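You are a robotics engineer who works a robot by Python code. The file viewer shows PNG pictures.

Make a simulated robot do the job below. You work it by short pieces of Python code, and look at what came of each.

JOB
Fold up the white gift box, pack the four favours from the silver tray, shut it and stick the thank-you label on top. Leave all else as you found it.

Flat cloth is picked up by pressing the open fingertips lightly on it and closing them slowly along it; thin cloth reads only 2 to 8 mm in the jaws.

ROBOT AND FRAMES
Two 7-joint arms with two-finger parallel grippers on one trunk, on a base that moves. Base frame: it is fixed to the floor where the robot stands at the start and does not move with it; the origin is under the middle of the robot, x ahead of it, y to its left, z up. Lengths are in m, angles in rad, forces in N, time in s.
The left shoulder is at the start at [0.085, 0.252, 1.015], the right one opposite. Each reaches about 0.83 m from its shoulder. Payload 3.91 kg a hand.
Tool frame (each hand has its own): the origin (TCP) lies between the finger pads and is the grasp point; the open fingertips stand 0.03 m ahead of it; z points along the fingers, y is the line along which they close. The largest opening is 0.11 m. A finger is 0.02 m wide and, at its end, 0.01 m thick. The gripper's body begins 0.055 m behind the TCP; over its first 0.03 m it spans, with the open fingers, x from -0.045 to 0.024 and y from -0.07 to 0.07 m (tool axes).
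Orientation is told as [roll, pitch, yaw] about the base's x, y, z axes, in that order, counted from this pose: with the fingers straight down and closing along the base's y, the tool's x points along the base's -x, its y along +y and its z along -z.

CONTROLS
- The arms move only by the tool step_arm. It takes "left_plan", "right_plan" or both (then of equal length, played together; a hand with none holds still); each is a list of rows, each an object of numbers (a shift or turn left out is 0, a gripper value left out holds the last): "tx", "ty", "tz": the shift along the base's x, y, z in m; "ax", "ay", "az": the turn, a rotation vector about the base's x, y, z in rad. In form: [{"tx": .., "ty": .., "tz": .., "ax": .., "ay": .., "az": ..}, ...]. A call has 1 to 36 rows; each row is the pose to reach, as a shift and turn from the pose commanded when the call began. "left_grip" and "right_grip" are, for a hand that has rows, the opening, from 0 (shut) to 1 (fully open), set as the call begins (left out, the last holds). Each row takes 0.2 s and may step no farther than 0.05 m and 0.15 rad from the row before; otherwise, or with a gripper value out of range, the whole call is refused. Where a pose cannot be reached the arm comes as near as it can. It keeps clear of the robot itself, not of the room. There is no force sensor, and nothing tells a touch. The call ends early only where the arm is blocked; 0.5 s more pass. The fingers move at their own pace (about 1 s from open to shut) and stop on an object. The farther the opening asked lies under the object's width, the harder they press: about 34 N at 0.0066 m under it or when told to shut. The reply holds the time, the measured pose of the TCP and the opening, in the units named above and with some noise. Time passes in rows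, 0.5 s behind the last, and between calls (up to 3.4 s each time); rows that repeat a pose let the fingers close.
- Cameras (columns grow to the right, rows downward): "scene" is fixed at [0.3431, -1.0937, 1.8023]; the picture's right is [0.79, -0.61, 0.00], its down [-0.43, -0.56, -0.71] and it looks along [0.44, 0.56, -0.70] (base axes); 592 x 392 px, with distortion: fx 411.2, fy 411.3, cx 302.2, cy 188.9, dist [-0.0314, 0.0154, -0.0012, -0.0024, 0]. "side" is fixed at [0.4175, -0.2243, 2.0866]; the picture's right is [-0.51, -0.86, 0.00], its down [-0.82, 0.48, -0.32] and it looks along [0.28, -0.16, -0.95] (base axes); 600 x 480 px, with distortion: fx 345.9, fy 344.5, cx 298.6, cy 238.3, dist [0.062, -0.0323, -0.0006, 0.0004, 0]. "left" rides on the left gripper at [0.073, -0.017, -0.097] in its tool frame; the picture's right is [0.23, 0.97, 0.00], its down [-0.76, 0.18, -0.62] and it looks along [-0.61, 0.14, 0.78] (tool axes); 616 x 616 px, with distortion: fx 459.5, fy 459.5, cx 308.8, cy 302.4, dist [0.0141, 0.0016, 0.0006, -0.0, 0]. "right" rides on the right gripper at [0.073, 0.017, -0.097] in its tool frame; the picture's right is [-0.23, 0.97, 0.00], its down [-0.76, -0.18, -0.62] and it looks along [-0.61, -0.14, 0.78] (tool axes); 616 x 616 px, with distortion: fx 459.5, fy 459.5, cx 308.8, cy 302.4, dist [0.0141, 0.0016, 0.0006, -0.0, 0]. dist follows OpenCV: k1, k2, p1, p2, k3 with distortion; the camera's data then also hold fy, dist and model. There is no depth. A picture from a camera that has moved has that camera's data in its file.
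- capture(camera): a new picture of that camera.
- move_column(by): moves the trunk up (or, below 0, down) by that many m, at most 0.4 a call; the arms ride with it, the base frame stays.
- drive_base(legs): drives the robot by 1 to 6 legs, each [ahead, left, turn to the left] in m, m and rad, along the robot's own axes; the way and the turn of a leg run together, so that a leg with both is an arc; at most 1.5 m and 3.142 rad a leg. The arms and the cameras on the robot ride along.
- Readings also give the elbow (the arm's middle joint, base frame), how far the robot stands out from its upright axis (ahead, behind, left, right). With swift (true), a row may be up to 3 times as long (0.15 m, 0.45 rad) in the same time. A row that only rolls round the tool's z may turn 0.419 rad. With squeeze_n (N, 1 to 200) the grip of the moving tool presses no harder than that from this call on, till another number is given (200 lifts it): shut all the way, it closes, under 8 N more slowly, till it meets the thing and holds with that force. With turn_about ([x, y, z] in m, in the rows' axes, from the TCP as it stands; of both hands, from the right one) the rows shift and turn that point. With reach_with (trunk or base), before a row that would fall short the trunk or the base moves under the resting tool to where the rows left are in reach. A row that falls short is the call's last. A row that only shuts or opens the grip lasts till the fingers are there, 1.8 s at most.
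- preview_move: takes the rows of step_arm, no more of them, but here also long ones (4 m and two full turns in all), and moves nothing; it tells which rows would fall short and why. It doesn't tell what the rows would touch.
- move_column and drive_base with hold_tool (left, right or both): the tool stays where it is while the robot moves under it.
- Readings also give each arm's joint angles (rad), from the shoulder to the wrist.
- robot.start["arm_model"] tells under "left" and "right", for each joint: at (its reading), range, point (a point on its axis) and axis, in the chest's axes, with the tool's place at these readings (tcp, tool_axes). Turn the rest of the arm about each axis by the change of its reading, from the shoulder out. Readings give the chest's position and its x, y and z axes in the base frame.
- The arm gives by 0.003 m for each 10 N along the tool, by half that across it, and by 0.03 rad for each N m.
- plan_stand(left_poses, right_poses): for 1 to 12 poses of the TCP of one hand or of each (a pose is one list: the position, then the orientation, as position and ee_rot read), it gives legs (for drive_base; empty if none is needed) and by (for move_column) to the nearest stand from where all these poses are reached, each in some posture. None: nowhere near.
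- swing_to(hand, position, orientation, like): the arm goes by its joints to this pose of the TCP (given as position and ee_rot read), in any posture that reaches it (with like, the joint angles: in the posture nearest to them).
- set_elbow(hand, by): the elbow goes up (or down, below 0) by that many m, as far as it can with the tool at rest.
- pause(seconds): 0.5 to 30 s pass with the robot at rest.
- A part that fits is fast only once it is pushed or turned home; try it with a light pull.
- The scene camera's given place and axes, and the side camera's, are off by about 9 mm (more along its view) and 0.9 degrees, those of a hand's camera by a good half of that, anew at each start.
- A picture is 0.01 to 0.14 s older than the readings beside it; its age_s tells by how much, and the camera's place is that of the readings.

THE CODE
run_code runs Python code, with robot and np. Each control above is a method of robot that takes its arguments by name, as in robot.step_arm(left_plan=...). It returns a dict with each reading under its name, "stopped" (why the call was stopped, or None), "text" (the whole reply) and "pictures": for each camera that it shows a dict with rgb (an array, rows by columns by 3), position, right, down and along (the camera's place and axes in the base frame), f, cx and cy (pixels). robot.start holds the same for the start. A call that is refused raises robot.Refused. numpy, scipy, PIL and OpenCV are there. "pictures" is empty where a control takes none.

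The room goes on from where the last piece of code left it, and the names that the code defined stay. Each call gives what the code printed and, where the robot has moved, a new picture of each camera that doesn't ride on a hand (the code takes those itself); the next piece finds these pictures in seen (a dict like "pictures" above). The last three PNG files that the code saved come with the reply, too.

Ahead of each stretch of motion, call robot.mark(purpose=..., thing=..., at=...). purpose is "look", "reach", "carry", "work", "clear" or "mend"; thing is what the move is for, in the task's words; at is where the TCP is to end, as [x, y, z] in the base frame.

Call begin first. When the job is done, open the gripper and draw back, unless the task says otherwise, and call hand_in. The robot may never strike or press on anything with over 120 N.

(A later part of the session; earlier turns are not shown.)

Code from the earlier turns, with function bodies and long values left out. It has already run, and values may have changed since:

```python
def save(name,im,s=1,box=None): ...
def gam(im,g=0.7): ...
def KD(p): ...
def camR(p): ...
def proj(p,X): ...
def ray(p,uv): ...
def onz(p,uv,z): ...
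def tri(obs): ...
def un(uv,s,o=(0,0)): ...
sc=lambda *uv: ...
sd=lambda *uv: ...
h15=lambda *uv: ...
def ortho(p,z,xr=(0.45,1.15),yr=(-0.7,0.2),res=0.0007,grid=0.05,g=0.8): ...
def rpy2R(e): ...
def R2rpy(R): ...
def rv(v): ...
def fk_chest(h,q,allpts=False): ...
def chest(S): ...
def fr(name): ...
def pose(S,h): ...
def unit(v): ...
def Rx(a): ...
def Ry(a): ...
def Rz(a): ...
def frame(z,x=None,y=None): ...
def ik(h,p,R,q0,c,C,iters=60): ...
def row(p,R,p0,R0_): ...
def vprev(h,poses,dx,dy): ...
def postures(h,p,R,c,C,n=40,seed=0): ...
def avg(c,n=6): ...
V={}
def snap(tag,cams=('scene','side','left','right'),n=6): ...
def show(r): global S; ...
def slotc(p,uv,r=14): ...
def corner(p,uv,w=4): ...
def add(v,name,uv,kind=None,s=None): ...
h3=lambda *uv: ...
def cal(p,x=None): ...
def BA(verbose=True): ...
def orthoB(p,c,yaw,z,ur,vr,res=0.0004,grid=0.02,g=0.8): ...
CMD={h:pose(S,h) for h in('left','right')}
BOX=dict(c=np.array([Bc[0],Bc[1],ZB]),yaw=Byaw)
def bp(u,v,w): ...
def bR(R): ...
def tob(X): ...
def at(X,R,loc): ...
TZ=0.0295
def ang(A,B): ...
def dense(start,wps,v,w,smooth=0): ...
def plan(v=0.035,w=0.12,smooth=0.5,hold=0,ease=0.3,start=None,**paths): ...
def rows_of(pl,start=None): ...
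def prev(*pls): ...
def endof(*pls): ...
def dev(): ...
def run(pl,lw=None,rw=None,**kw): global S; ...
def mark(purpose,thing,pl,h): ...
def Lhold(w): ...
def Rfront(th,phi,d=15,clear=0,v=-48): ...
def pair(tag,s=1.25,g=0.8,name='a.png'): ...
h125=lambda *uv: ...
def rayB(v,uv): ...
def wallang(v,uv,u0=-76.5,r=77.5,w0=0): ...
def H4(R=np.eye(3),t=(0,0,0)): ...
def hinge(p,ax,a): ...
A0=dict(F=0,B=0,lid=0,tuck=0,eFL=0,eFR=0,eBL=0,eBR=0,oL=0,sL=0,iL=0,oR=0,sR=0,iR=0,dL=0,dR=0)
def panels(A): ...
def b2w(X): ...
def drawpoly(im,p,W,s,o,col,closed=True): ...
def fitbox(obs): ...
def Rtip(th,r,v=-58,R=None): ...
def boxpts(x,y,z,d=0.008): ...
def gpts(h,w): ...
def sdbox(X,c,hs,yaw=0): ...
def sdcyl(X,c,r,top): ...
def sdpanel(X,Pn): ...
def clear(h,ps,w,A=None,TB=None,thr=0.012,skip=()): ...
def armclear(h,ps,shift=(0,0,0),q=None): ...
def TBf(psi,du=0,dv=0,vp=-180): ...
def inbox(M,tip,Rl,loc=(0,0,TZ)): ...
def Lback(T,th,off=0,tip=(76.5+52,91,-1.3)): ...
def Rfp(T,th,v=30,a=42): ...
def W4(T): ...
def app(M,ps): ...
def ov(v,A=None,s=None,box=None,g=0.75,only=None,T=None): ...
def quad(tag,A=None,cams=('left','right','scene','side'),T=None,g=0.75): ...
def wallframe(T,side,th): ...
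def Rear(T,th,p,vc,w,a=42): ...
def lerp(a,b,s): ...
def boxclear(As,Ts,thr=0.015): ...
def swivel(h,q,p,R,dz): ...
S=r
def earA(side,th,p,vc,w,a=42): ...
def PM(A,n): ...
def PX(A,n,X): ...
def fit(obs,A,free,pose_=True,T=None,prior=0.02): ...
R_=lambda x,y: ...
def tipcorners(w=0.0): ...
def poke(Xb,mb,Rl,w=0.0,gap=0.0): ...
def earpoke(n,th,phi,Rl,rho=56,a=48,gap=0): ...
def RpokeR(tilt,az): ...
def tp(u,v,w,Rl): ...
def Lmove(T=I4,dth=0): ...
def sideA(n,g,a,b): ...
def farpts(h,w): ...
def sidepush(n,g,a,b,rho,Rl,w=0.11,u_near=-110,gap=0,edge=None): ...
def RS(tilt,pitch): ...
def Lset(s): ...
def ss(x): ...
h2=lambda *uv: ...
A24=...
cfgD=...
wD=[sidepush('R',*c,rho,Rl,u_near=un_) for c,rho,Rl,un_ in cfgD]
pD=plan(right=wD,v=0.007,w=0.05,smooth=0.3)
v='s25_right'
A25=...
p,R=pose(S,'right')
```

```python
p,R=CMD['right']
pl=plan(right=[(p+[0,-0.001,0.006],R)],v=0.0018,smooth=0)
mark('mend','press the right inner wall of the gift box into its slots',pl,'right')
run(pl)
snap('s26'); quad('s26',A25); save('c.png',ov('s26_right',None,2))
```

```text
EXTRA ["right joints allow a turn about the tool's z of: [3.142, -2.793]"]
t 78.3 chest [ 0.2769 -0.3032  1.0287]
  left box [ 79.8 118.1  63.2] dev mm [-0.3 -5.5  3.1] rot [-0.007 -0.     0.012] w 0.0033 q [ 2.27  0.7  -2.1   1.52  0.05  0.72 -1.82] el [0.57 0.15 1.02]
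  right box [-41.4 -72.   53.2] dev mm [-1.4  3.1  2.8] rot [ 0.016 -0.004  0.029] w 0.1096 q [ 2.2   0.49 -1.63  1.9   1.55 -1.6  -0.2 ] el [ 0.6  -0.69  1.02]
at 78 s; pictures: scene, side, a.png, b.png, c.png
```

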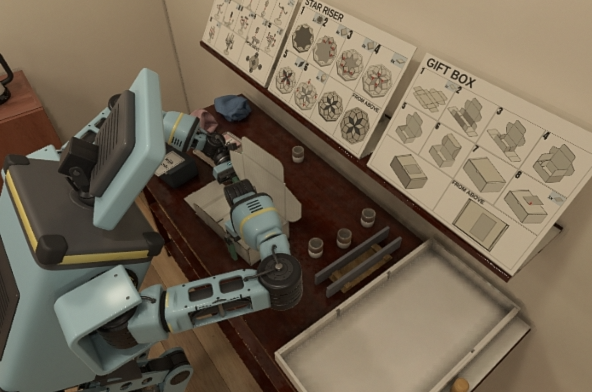

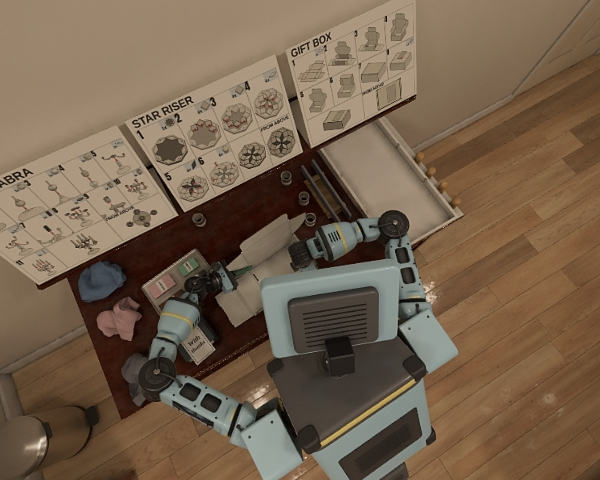

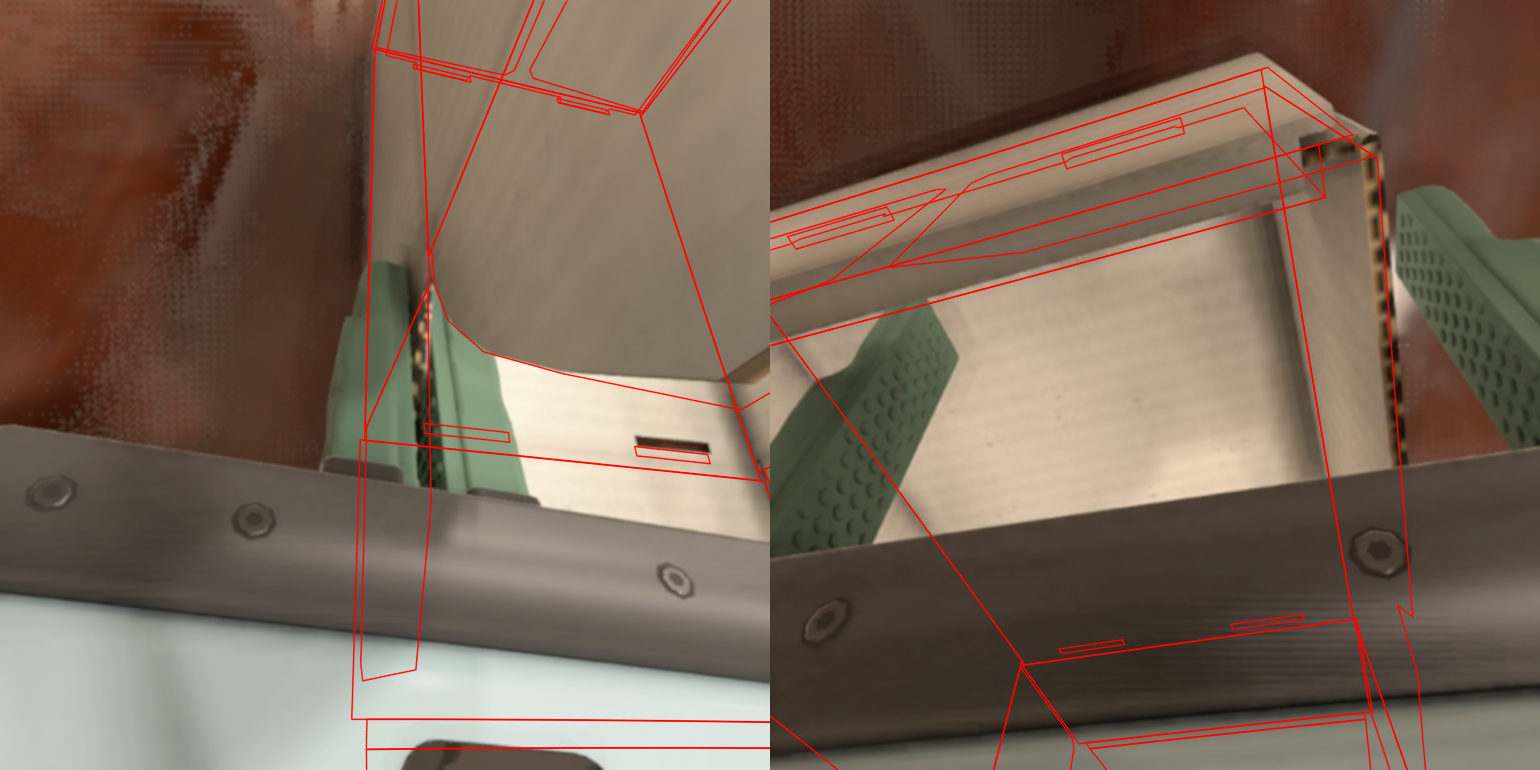

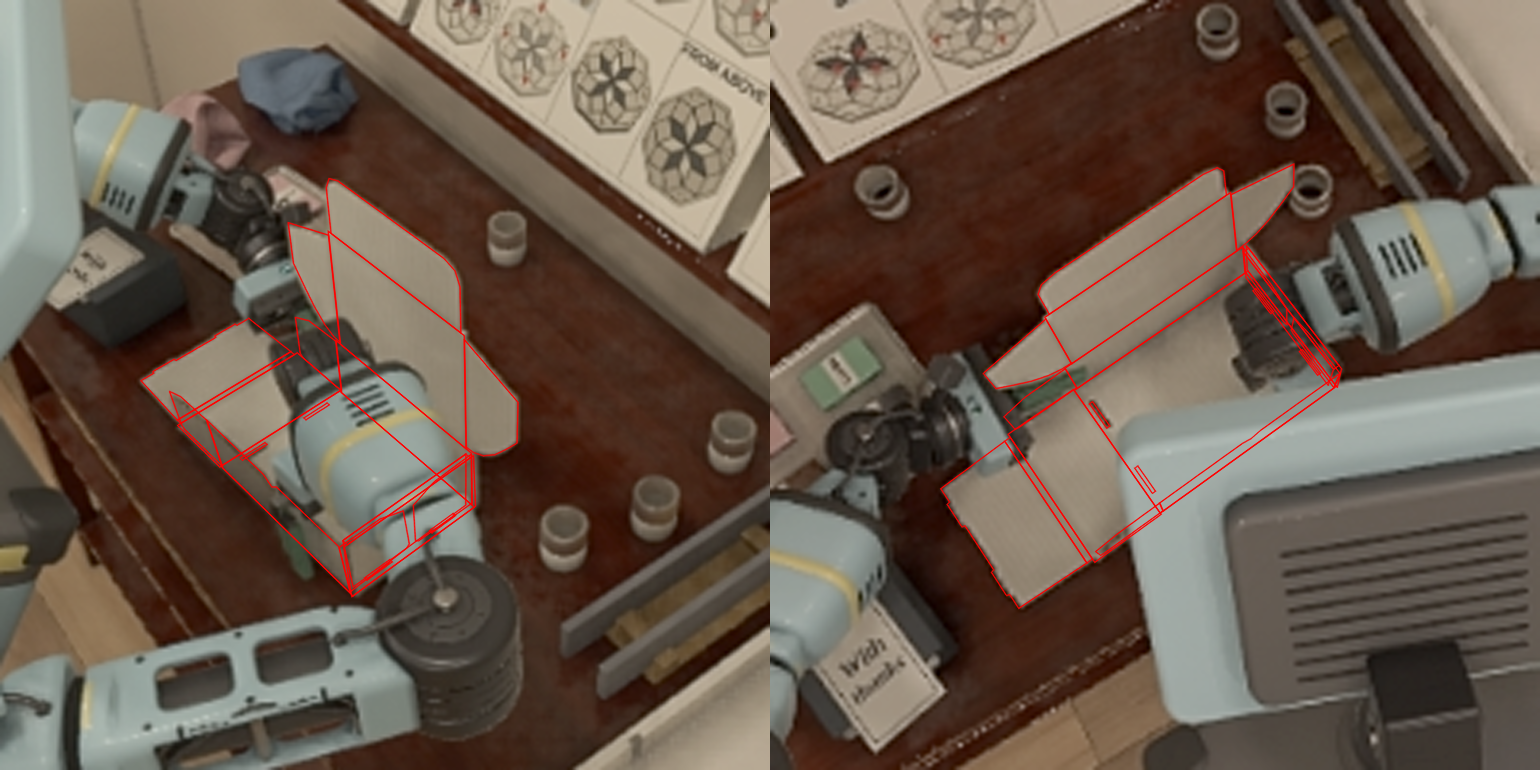

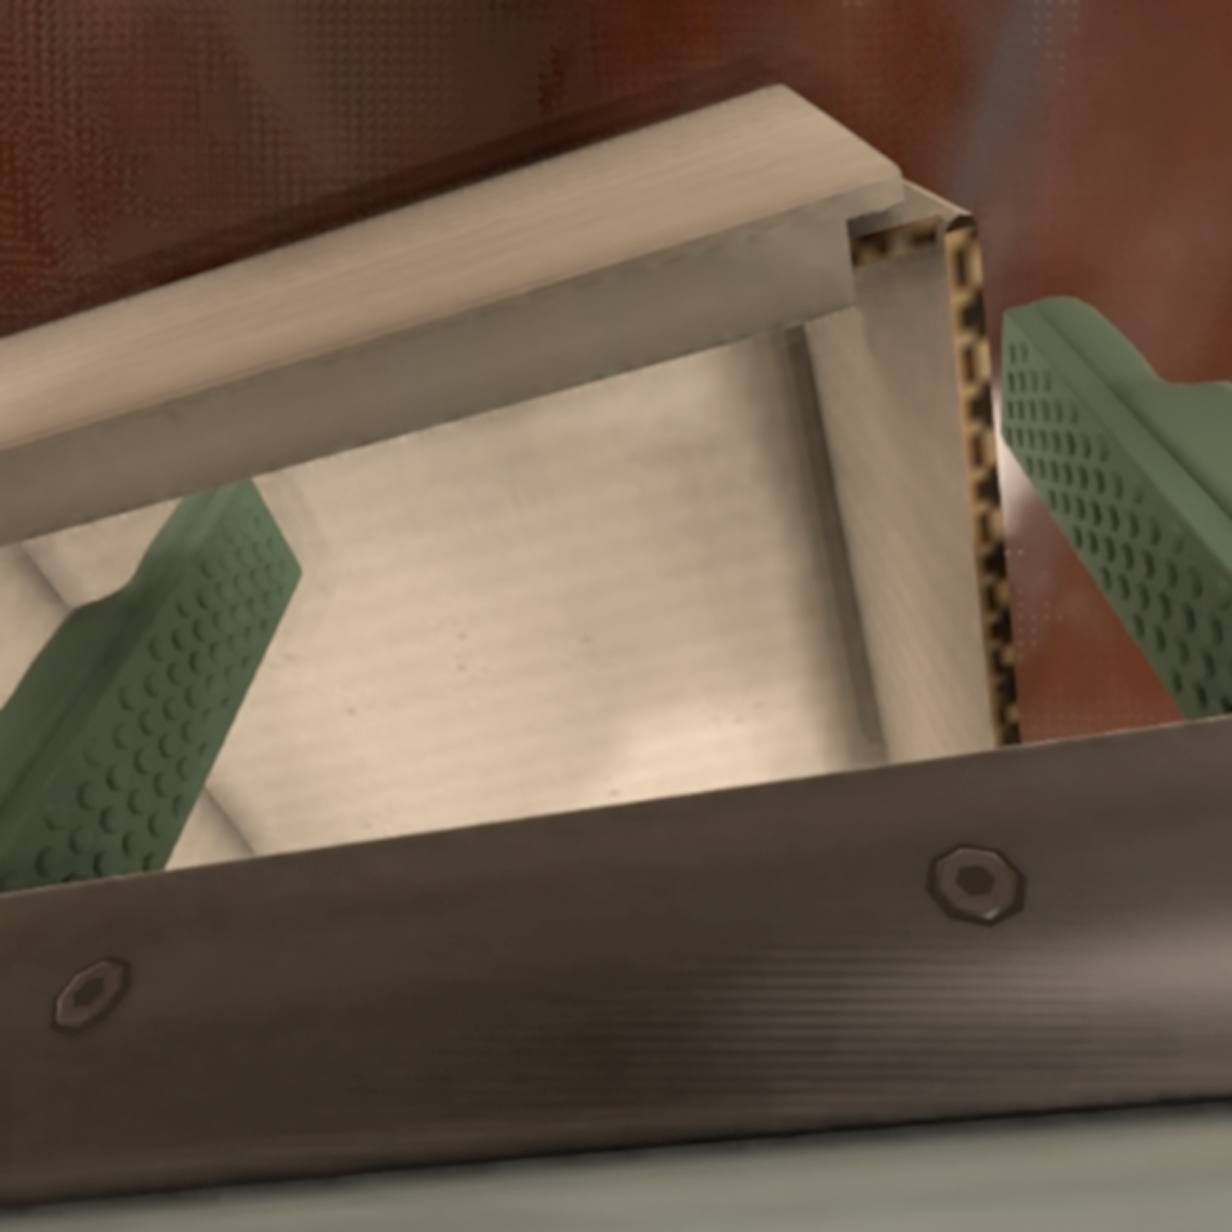

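```python
import inspect
snap('s27')
print(S.keys())
print(S['text'])
print(BOX)
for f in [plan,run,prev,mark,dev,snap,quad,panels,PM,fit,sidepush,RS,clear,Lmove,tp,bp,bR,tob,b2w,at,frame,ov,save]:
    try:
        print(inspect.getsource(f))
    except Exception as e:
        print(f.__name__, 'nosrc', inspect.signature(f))
quad('s27',A25)
```

```text
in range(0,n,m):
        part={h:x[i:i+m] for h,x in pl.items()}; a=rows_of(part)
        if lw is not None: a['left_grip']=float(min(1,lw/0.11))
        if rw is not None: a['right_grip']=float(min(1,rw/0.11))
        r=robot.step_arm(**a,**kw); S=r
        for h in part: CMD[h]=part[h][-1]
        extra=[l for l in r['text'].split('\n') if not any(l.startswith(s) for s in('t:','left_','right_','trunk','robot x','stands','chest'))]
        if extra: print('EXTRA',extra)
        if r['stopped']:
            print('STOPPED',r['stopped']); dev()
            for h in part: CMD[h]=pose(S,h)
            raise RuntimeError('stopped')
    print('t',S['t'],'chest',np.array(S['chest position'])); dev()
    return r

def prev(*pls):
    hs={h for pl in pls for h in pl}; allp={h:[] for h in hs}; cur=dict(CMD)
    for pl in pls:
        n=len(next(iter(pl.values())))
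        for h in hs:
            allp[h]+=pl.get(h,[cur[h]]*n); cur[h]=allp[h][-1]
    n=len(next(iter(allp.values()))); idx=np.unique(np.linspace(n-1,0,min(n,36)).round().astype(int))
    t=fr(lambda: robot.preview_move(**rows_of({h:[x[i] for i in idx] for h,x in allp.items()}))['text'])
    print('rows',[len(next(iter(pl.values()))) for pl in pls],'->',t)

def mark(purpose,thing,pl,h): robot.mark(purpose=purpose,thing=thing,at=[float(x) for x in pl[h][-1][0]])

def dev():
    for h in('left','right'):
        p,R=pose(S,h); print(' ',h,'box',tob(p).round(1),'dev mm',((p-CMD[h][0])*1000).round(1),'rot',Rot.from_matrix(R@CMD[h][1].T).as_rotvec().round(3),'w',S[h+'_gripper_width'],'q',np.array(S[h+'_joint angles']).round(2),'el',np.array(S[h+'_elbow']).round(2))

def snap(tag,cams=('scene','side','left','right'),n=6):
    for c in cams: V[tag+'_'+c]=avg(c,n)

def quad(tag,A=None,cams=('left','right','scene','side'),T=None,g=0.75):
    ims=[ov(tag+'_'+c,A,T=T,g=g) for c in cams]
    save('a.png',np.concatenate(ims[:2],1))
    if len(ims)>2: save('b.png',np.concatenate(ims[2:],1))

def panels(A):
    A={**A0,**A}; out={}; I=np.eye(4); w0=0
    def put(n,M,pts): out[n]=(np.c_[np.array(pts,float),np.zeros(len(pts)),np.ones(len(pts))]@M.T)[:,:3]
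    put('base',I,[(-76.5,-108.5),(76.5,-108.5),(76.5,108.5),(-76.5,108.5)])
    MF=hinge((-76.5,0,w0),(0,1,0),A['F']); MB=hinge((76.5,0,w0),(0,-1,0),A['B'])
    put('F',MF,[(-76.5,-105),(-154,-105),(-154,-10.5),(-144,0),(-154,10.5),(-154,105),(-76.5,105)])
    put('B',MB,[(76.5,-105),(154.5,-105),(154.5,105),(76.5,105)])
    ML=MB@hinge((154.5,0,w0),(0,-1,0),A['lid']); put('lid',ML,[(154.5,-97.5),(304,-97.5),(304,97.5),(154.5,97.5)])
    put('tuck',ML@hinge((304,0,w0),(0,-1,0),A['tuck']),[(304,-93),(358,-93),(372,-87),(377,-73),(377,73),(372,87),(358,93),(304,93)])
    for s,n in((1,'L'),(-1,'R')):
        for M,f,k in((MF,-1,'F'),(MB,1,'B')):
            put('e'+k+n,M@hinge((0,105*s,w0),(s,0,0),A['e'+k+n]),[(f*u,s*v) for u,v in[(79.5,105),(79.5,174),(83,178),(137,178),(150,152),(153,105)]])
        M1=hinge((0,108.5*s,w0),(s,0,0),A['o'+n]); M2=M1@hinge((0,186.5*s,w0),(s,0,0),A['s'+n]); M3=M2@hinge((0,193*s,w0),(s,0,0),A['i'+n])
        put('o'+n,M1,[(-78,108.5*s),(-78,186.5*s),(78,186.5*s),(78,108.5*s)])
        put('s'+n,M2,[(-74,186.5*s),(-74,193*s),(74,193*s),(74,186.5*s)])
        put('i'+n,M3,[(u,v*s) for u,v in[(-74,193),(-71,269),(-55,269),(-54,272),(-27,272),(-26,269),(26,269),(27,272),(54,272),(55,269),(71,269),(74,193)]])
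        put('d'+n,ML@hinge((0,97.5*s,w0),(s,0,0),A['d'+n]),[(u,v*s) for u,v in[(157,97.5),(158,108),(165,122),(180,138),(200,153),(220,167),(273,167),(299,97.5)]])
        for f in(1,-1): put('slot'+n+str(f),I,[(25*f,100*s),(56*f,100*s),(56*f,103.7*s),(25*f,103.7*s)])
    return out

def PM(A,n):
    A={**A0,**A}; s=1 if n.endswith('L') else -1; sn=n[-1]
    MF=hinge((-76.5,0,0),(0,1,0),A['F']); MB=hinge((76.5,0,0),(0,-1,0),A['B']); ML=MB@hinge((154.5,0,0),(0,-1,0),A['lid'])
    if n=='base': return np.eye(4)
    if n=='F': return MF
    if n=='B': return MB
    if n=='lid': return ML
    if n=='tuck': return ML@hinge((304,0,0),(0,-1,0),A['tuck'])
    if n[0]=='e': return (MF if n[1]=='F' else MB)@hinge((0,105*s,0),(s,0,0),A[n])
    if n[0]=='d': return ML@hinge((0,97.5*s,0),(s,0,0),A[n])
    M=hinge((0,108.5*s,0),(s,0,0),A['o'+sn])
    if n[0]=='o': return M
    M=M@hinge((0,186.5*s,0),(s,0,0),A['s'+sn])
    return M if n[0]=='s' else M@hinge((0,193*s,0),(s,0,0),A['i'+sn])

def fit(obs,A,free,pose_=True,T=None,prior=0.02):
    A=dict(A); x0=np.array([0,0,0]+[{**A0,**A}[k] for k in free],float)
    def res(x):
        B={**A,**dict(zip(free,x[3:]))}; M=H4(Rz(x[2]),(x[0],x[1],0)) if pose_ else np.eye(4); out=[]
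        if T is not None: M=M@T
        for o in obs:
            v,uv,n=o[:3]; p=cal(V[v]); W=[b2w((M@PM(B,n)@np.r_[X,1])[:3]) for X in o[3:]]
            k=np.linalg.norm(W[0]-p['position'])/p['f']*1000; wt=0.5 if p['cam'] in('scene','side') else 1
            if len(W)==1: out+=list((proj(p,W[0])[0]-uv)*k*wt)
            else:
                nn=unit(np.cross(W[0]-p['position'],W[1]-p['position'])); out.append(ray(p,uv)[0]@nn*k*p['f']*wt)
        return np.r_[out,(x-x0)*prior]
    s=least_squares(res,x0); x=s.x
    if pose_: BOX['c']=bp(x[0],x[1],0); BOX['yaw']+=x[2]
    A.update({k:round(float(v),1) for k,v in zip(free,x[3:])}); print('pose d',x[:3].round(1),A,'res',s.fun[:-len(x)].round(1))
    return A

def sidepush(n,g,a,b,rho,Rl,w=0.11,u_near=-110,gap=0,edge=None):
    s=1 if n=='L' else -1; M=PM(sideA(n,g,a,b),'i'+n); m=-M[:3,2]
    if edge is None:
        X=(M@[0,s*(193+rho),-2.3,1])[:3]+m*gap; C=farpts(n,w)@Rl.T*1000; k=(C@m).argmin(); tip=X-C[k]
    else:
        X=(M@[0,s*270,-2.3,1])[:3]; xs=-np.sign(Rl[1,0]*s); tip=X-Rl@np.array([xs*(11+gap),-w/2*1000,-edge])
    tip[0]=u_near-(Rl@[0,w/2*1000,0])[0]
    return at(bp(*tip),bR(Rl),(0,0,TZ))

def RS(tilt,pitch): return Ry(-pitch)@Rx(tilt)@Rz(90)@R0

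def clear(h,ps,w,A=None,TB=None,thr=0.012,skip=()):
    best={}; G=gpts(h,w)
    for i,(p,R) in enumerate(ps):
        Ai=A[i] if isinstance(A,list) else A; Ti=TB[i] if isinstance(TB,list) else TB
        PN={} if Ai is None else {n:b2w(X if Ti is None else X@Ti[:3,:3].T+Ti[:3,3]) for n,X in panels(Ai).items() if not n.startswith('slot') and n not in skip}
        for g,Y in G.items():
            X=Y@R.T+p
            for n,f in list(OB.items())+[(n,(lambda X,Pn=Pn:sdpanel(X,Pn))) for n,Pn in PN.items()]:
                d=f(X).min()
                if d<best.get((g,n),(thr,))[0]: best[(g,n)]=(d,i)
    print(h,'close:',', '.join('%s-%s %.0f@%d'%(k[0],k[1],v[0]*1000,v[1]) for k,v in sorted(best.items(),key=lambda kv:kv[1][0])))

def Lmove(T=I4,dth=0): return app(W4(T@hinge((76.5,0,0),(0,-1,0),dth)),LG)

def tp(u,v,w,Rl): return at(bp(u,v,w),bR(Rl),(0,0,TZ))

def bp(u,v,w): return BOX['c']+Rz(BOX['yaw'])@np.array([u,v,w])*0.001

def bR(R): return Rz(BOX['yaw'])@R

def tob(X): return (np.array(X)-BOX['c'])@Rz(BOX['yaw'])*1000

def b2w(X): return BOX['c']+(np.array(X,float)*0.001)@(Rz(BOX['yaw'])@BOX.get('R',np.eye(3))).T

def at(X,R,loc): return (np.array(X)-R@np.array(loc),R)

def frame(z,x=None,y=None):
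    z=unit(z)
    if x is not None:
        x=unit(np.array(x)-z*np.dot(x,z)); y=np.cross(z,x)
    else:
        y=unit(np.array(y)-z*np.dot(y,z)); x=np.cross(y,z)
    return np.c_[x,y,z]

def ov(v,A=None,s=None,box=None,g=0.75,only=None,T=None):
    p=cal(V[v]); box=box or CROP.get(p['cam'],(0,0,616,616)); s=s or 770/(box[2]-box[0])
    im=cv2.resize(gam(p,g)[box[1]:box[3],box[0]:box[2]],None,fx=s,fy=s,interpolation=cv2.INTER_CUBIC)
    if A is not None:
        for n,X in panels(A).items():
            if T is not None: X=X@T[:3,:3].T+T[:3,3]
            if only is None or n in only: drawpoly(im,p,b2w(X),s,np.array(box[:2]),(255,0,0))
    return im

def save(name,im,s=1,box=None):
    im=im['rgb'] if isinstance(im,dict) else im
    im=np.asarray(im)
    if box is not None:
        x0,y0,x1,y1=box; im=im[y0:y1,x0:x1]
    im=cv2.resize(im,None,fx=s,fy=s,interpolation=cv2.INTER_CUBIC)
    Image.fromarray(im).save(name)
at 78 s; pictures: a.png, b.png
```

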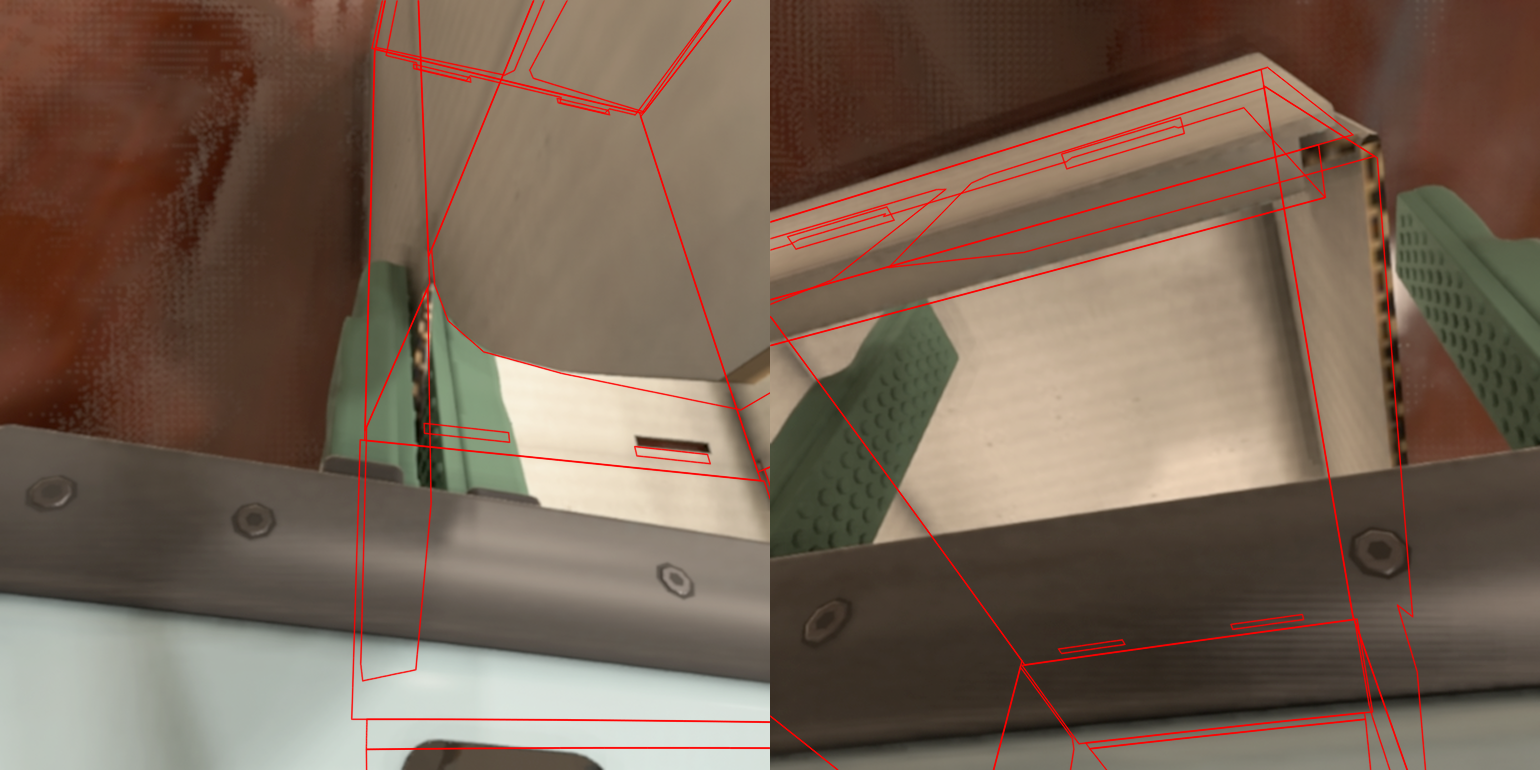

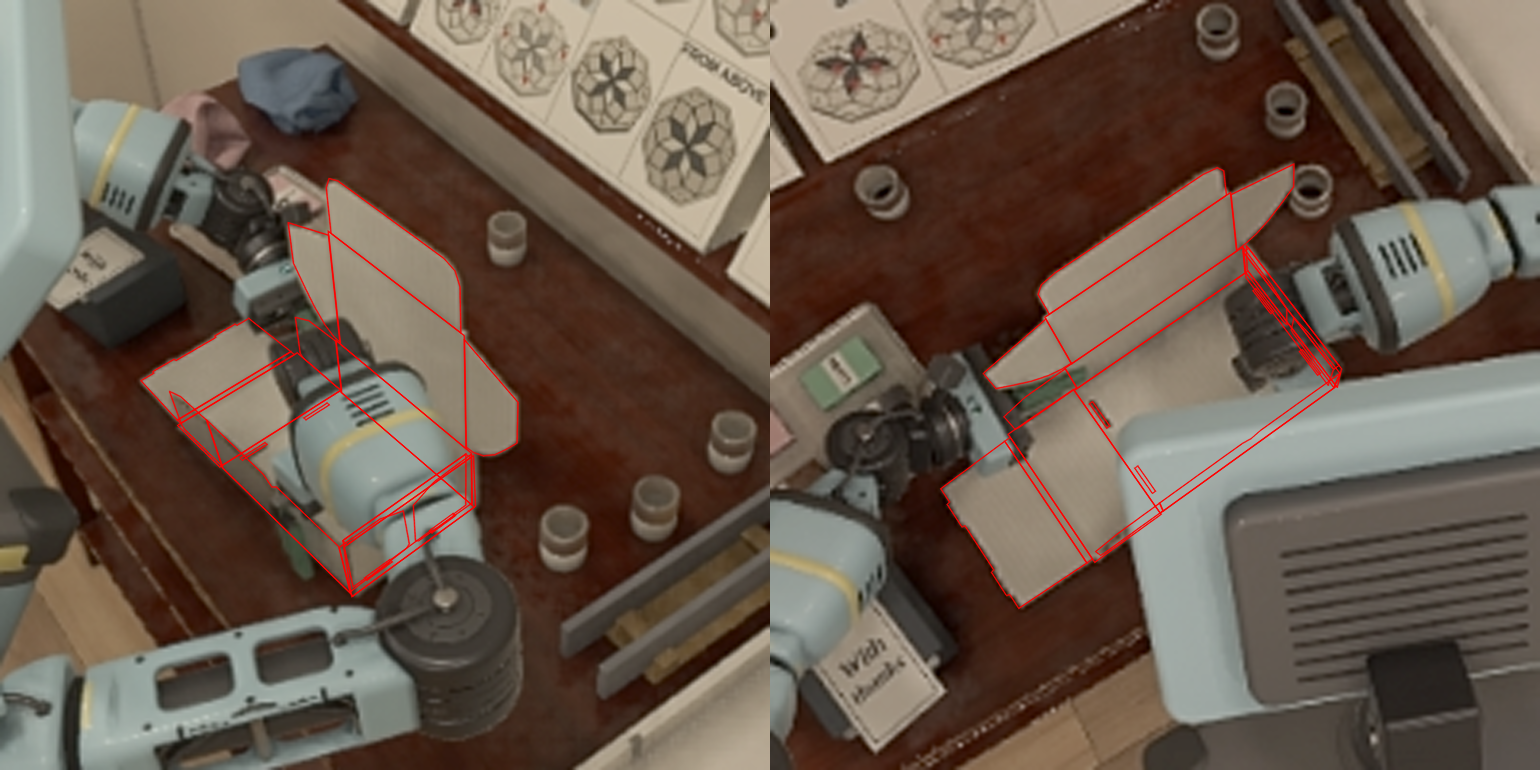

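```python
print(S['text'])
print(BOX); print(A25); print(A0)
dev()
for h in CMD: print(h, tob(CMD[h][0]).round(1), (Rz(-BOX['yaw'])@CMD[h][1]).round(3))
```

```text
t: 78.3
left_position: [0.7825, -0.2035, 0.8259]
left_ee_rot: [0.071, 1.199, 1.652]
left_gripper_width: 0.0033
left_joint angles: [2.274, 0.705, -2.096, 1.525, 0.049, 0.724, -1.822]
left_elbow: [0.5652, 0.147, 1.025]
right_position: [0.6801, -0.4044, 0.8159]
right_ee_rot: [-0.004, 0.089, 1.615]
right_gripper_width: 0.1096
right_joint angles: [2.201, 0.492, -1.63, 1.904, 1.552, -1.604, -0.204]
right_elbow: [0.6014, -0.6864, 1.023]
right joints allow a turn about the tool's z of: [3.142, -2.793]
trunk travel left (down, up): [-0.274, 0.241]
robot x, y, heading: [0.2099, -0.3078, -0.001]
stands out: [0.63, 0.319, 0.528, 0.443]
chest position: [0.2769, -0.3032, 1.0287]
chest axes: [[0.8208, 0.0008, -0.5712], [-0.001, 1.0, -0.0001], [0.5712, 0.0006, 0.8208]]
{'c': array([ 0.7144, -0.3287,  0.7627]), 'yaw': np.float64(5.500972972664785)}
{'F': 86.9, 'B': 88.5, 'eFR': 90, 'eBR': 90, 'oR': 89.9, 'sR': 90, 'iR': 90}
{'F': 0, 'B': 0, 'lid': 0, 'tuck': 0, 'eFL': 0, 'eFR': 0, 'eBL': 0, 'eBR': 0, 'oL': 0, 'sL': 0, 'iL': 0, 'oR': 0, 'sR': 0, 'iR': 0, 'dL': 0, 'dR': 0}
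  left box [ 79.8 118.1  63.2] dev mm [-0.3 -5.5  3.1] rot [-0.007 -0.     0.012] w 0.0033 q [ 2.27  0.7  -2.1   1.52  0.05  0.72 -1.82] el [0.57 0.15 1.02]
  right box [-41.4 -72.   53.2] dev mm [-1.4  3.1  2.8] rot [ 0.016 -0.004  0.029] w 0.1096 q [ 2.2   0.49 -1.63  1.9   1.55 -1.6  -0.2 ] el [ 0.6  -0.69  1.02]
left [ 80.6 123.5  60.1] [[-0.01  -0.995 -0.096]
 [-0.37   0.092 -0.925]
 [ 0.929  0.026 -0.369]]
right [-40.3 -75.3  50.4] [[-0.08  -0.997 -0.008]
 [-0.991  0.081 -0.104]
 [ 0.105  0.    -0.995]]
at 78 s; pictures: none, as the robot has not moved
```

```python
save('a.png',gam(V['s27_left'],0.7),3,(260,0,616,220))
save('b.png',gam(V['s27_right'],0.7),2,(0,0,616,400))
print([k for k in V.keys()])
```

```text
['s0_scene', 's0_side', 's0_left', 's0_right', 's1_scene', 's1_side', 's1_left', 's1_right', 's2_scene', 's2_side', 's2_left', 's2_right', 's3_scene', 's3_side', 's3_left', 's3_right', 's4_scene', 's4_side', 's4_left', 's4_right', 's5_scene', 's5_side', 's5_left', 's5_right', 's6_scene', 's6_side', 's6_left', 's6_right', 's7_scene', 's7_side', 's7_left', 's7_right', 's8_scene', 's8_side', 's8_left', 's8_right', 's9_scene', 's9_side', 's9_left', 's9_right', 's10_scene', 's10_side', 's10_left', 's10_right', 's11_scene', 's11_side', 's11_left', 's11_right', 's12_scene', 's12_side', 's12_left', 's12_right', 's13_scene', 's13_left', 's14_scene', 's14_side', 's14_left', 's14_right', 's15_scene', 's15_side', 's15_left', 's15_right', 's16_scene', 's16_side', 's16_left', 's16_right', 's17_right', 's17_left', 's18_right', 's18_left', 's19_right', 's20_scene', 's20_side', 's20_left', 's20_right', 's21_scene', 's21_side', 's21_left', 's21_right', 's22_scene', 's22_side', 's22_left', 's22_right', 's23_scene', 's23_side', 's23_left', 's23_right', 's24_scene', 's24_side',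 's24_left', 's24_right', 's25_scene', 's25_side', 's25_left', 's25_right', 's26_scene', 's26_side', 's26_left', 's26_right', 's27_scene', 's27_side', 's27_left', 's27_right']
at 78 s; pictures: a.png, b.png
```

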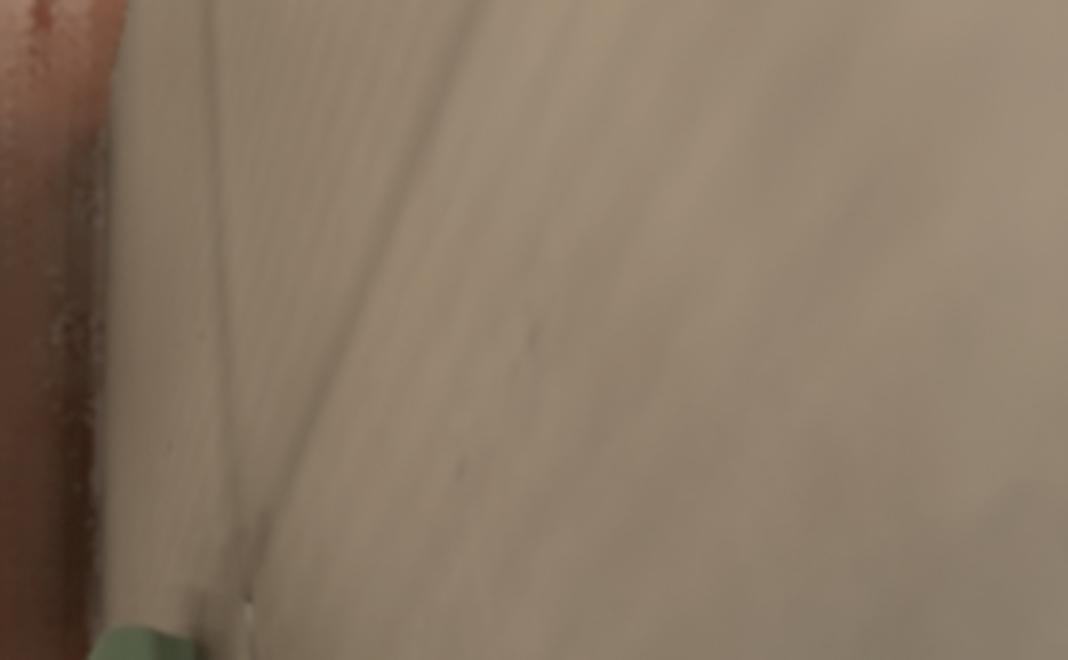

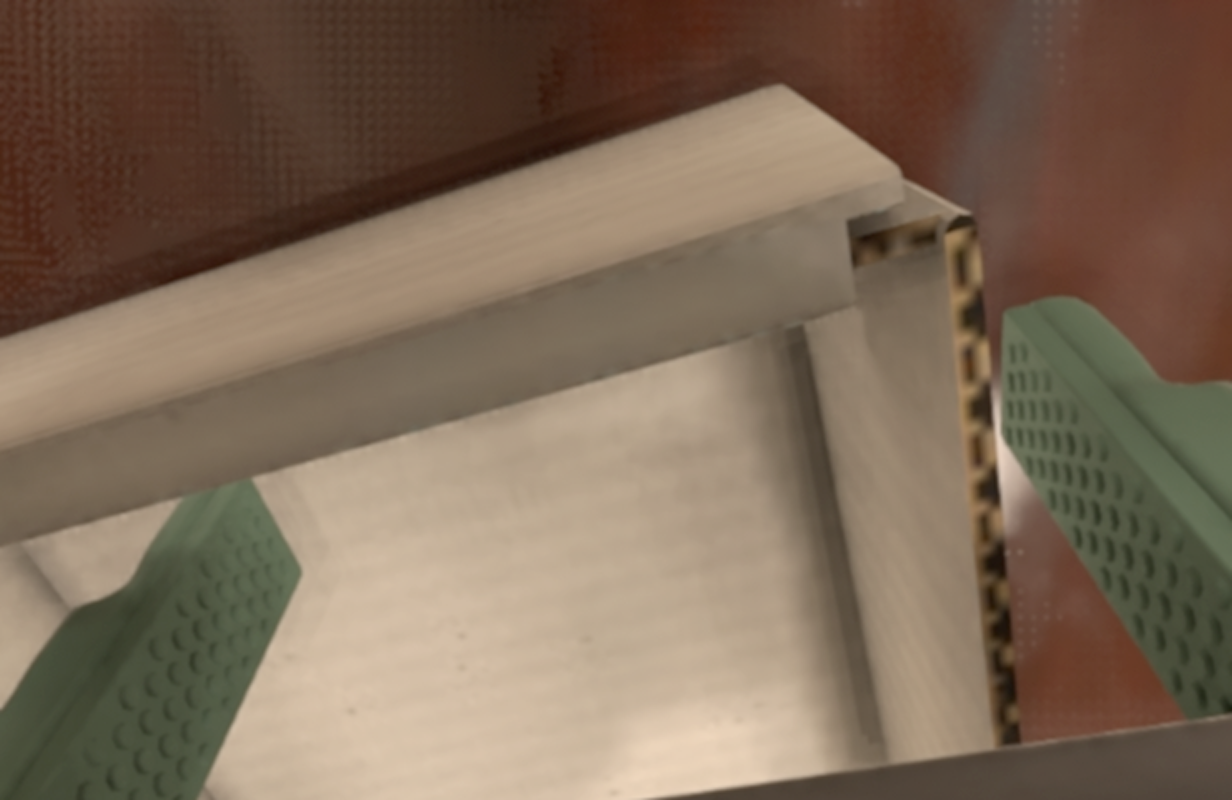

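```python
ims=[gam(V[k+'_right'],0.75) for k in ['s21','s22','s23','s24','s25','s26']]
save('a.png',np.concatenate([np.concatenate([i[:420] for i in ims[:3]],1),np.concatenate([i[:420] for i in ims[3:]],1)],0),1)
for k in ['s20','s21','s22','s23','s24','s25','s26','s27']:
    p=cal(V[k+'_right']); print(k,tob(p['position']).round(1))
```

```text
s20 [  61.7 -281.7  105.2]
s21 [ -77.  -117.9   96.8]
s22 [-117.1 -391.3   99.9]
s23 [-150.4 -145.5  189.3]
s24 [-81.5 -97.6 183.3]
s25 [ -59.8 -127.   146.9]
s26 [ -61.6 -127.6  151.3]
s27 [ -61.6 -127.6  151.3]
at 78 s; pictures: a.png
```

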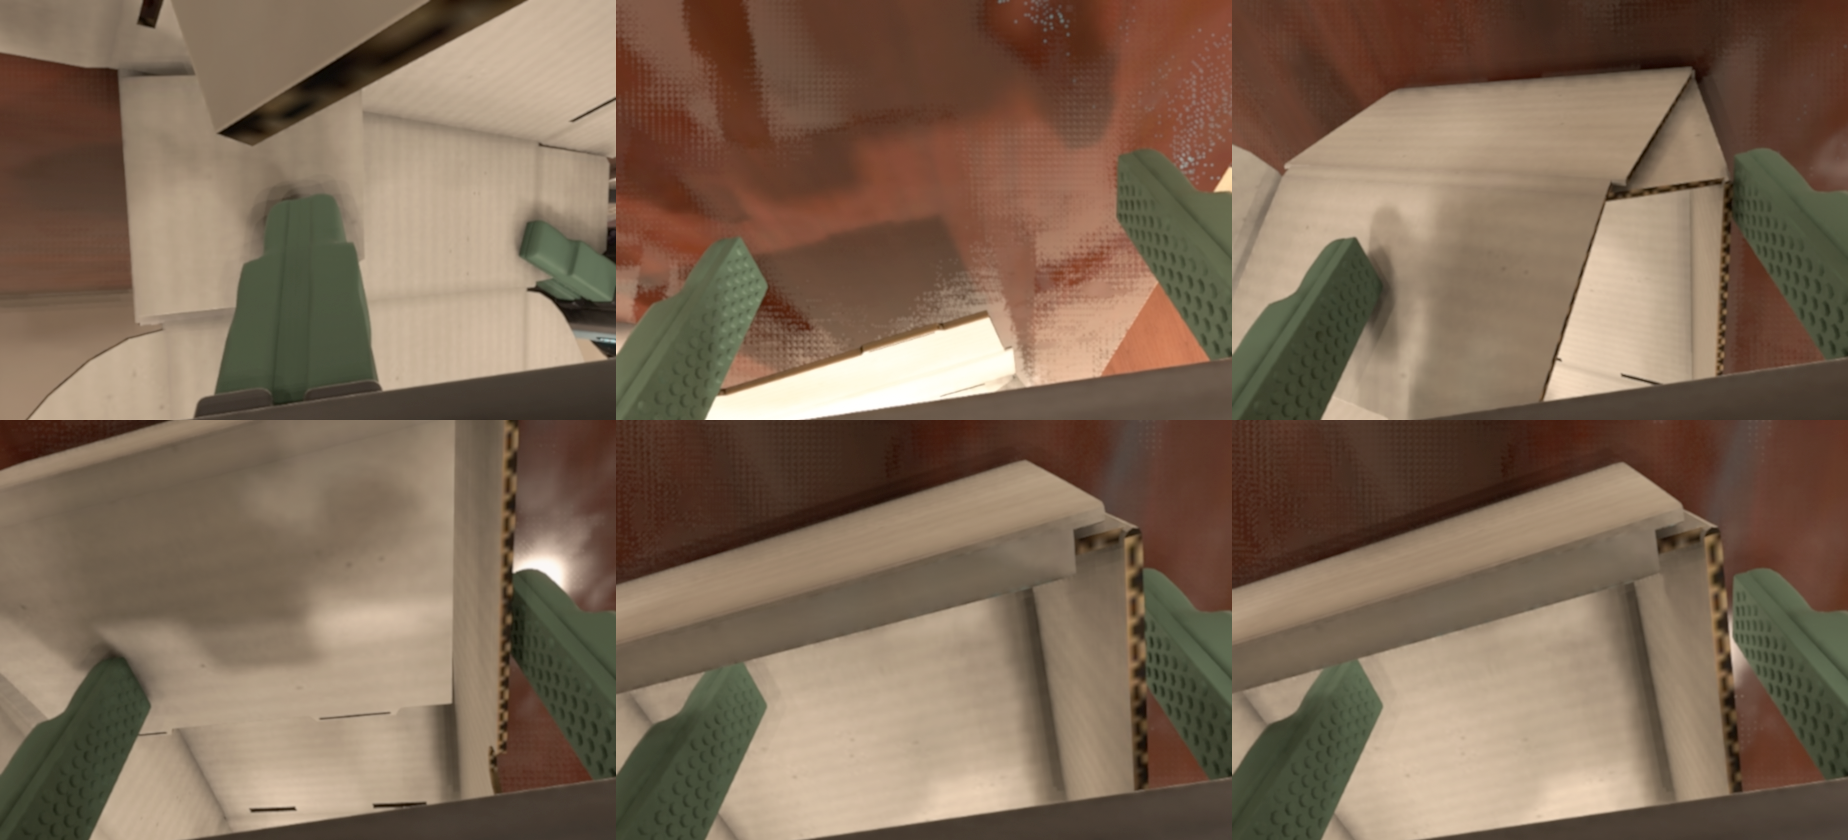

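```python
src=inspect.getsource(panels).replace('w0=0','w0=-1.15'); exec(src)
PANELS_SRC=src
def PM(A,n):
    A={**A0,**A}; s=1 if n.endswith('L') else -1; sn=n[-1]; w0=-1.15
    MF=hinge((-76.5,0,w0),(0,1,0),A['F']); MB=hinge((76.5,0,w0),(0,-1,0),A['B']); ML=MB@hinge((154.5,0,w0),(0,-1,0),A['lid'])
    if n=='base': return np.eye(4)
    if n=='F': return MF
    if n=='B': return MB
    if n=='lid': return ML
    if n=='tuck': return ML@hinge((304,0,w0),(0,-1,0),A['tuck'])
    if n[0]=='e': return (MF if n[1]=='F' else MB)@hinge((0,105*s,w0),(s,0,0),A[n])
    if n[0]=='d': return ML@hinge((0,97.5*s,w0),(s,0,0),A[n])
    M=hinge((0,108.5*s,w0),(s,0,0),A['o'+sn])
    if n[0]=='o': return M
    M=M@hinge((0,186.5*s,w0),(s,0,0),A['s'+sn])
    return M if n[0]=='s' else M@hinge((0,193*s,w0),(s,0,0),A['i'+sn])
save('a.png',gam(V['s27_right'],0.7),5,(340,20,560,220))
save('b.png',gam(V['s27_left'],0.7),3,(250,180,616,420))
```

```text
at 78 s; pictures: a.png, b.png
```

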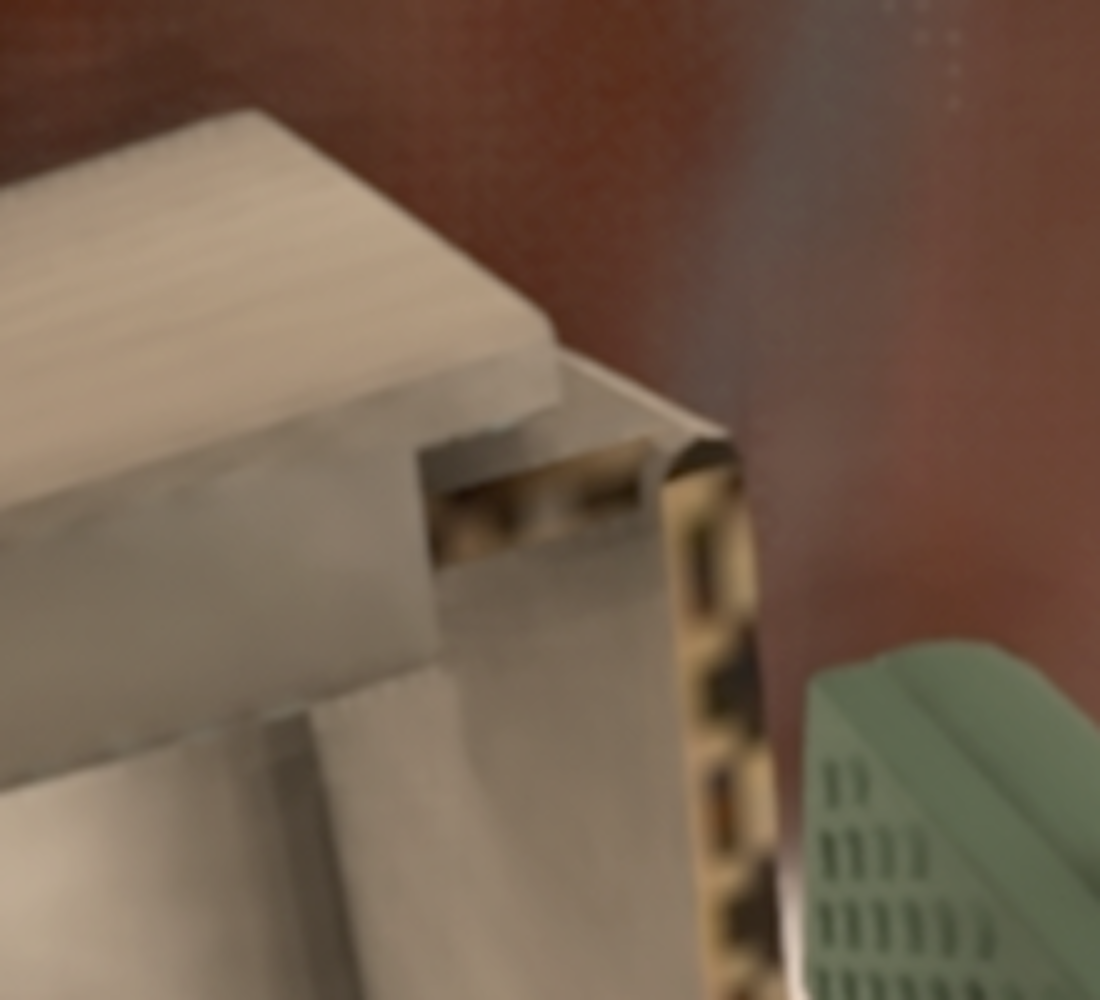

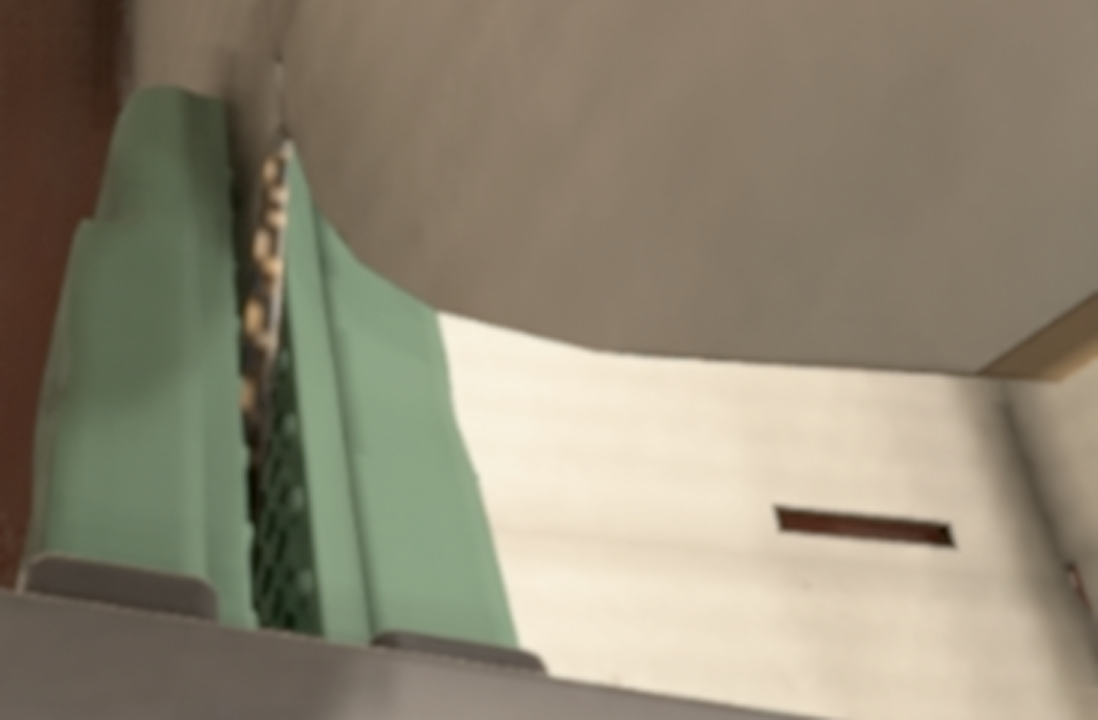

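```python
z5=lambda x,y: np.array([340+(x+.5)/5-.5,20+(y+.5)/5-.5]); z3=lambda x,y: np.array([250+(x+.5)/3-.5,180+(y+.5)/3-.5])
h2=lambda x,y: np.array([(x+.5)/2-.5,(y+.5)/2-.5])
obs=[('s27_right',z5(255,108),'oR',(-78,-108.5,-2.3)),
('s27_right',z5(547,318),'oR',(-78,-186.5,-2.3)),
('s27_right',h2(0,338),'oR',(-78,-108.5,-2.3),(78,-108.5,-2.3)),
('s27_right',z5(665,482),'F',(-154,-105,0)),
('s27_right',z5(745,470),'F',(-154,-105,-2.3)),
('s27_right',h2(994,745),'F',(-154,-105,0),(-154,105,0)),
('s27_left',z3(866,527),'base',(-40.5,101.85,0)),
('s27_left',z3(777,516),'base',(-25,101.85,0)),
('s27_left',z3(953,535),'base',(-56,101.85,0)),
]
B0=dict(BOX)
A27=fit(obs,{**A25,'iR':75},['F','oR'])
print(BOX); dev()
p=cal(V['s27_right'])
for uv in [z5(440,663),z5(0,795),h2(0,546)]:
    X=onz(p,uv,BOX['c'][2]+0.078); print(tob(X).round(1))
pR,RR=pose(S,'right')
for x in(-.0095,.0095): print('far tip',tob(pR+RR@[x,-0.0548,TZ]).round(1),tob(pR+RR@[x,-0.0638,TZ]).round(1), proj(p,pR+RR@[x,-0.0548,TZ])[0]*2)
quad('s27',A27)
```

```text
pose d [ 0.3 -2.2  0.5] {'F': 86.4, 'B': 88.5, 'eFR': 90, 'eBR': 90, 'oR': 90.2, 'sR': 90, 'iR': 75} res [-0.2 -0.8  0.6 -0.1 -0.5 -0.5 -1.4 -0.6 -1.9 -0.1 -0.4  1.7 -0.3  2.  -0.7  1.9]
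{'c': array([ 0.7149, -0.3309,  0.7627]), 'yaw': np.float64(6.003333389008932)}
  left box [ 80.5 119.7  63.2] dev mm [-0.3 -5.5  3.1] rot [-0.007 -0.     0.012] w 0.0033 q [ 2.27  0.7  -2.1   1.52  0.05  0.72 -1.82] el [0.57 0.15 1.02]
  right box [-42.3 -69.4  53.2] dev mm [-1.4  3.1  2.8] rot [ 0.016 -0.004  0.029] w 0.1096 q [ 2.2   0.49 -1.63  1.9   1.55 -1.6  -0.2 ] el [ 0.6  -0.69  1.02]
[[ -72.9 -100.8   78. ]]
[[ -58.7 -100.5   78. ]]
[[   6.8 -100.5   78. ]]
far tip [ 12.9 -65.9  23.2] [ 21.9 -66.4  23.2] [300.9714 564.1319]
far tip [ 11.8 -84.8  24.9] [ 20.8 -85.3  24.9] [246.0004 465.314 ]
at 78 s; pictures: a.png, b.png
```

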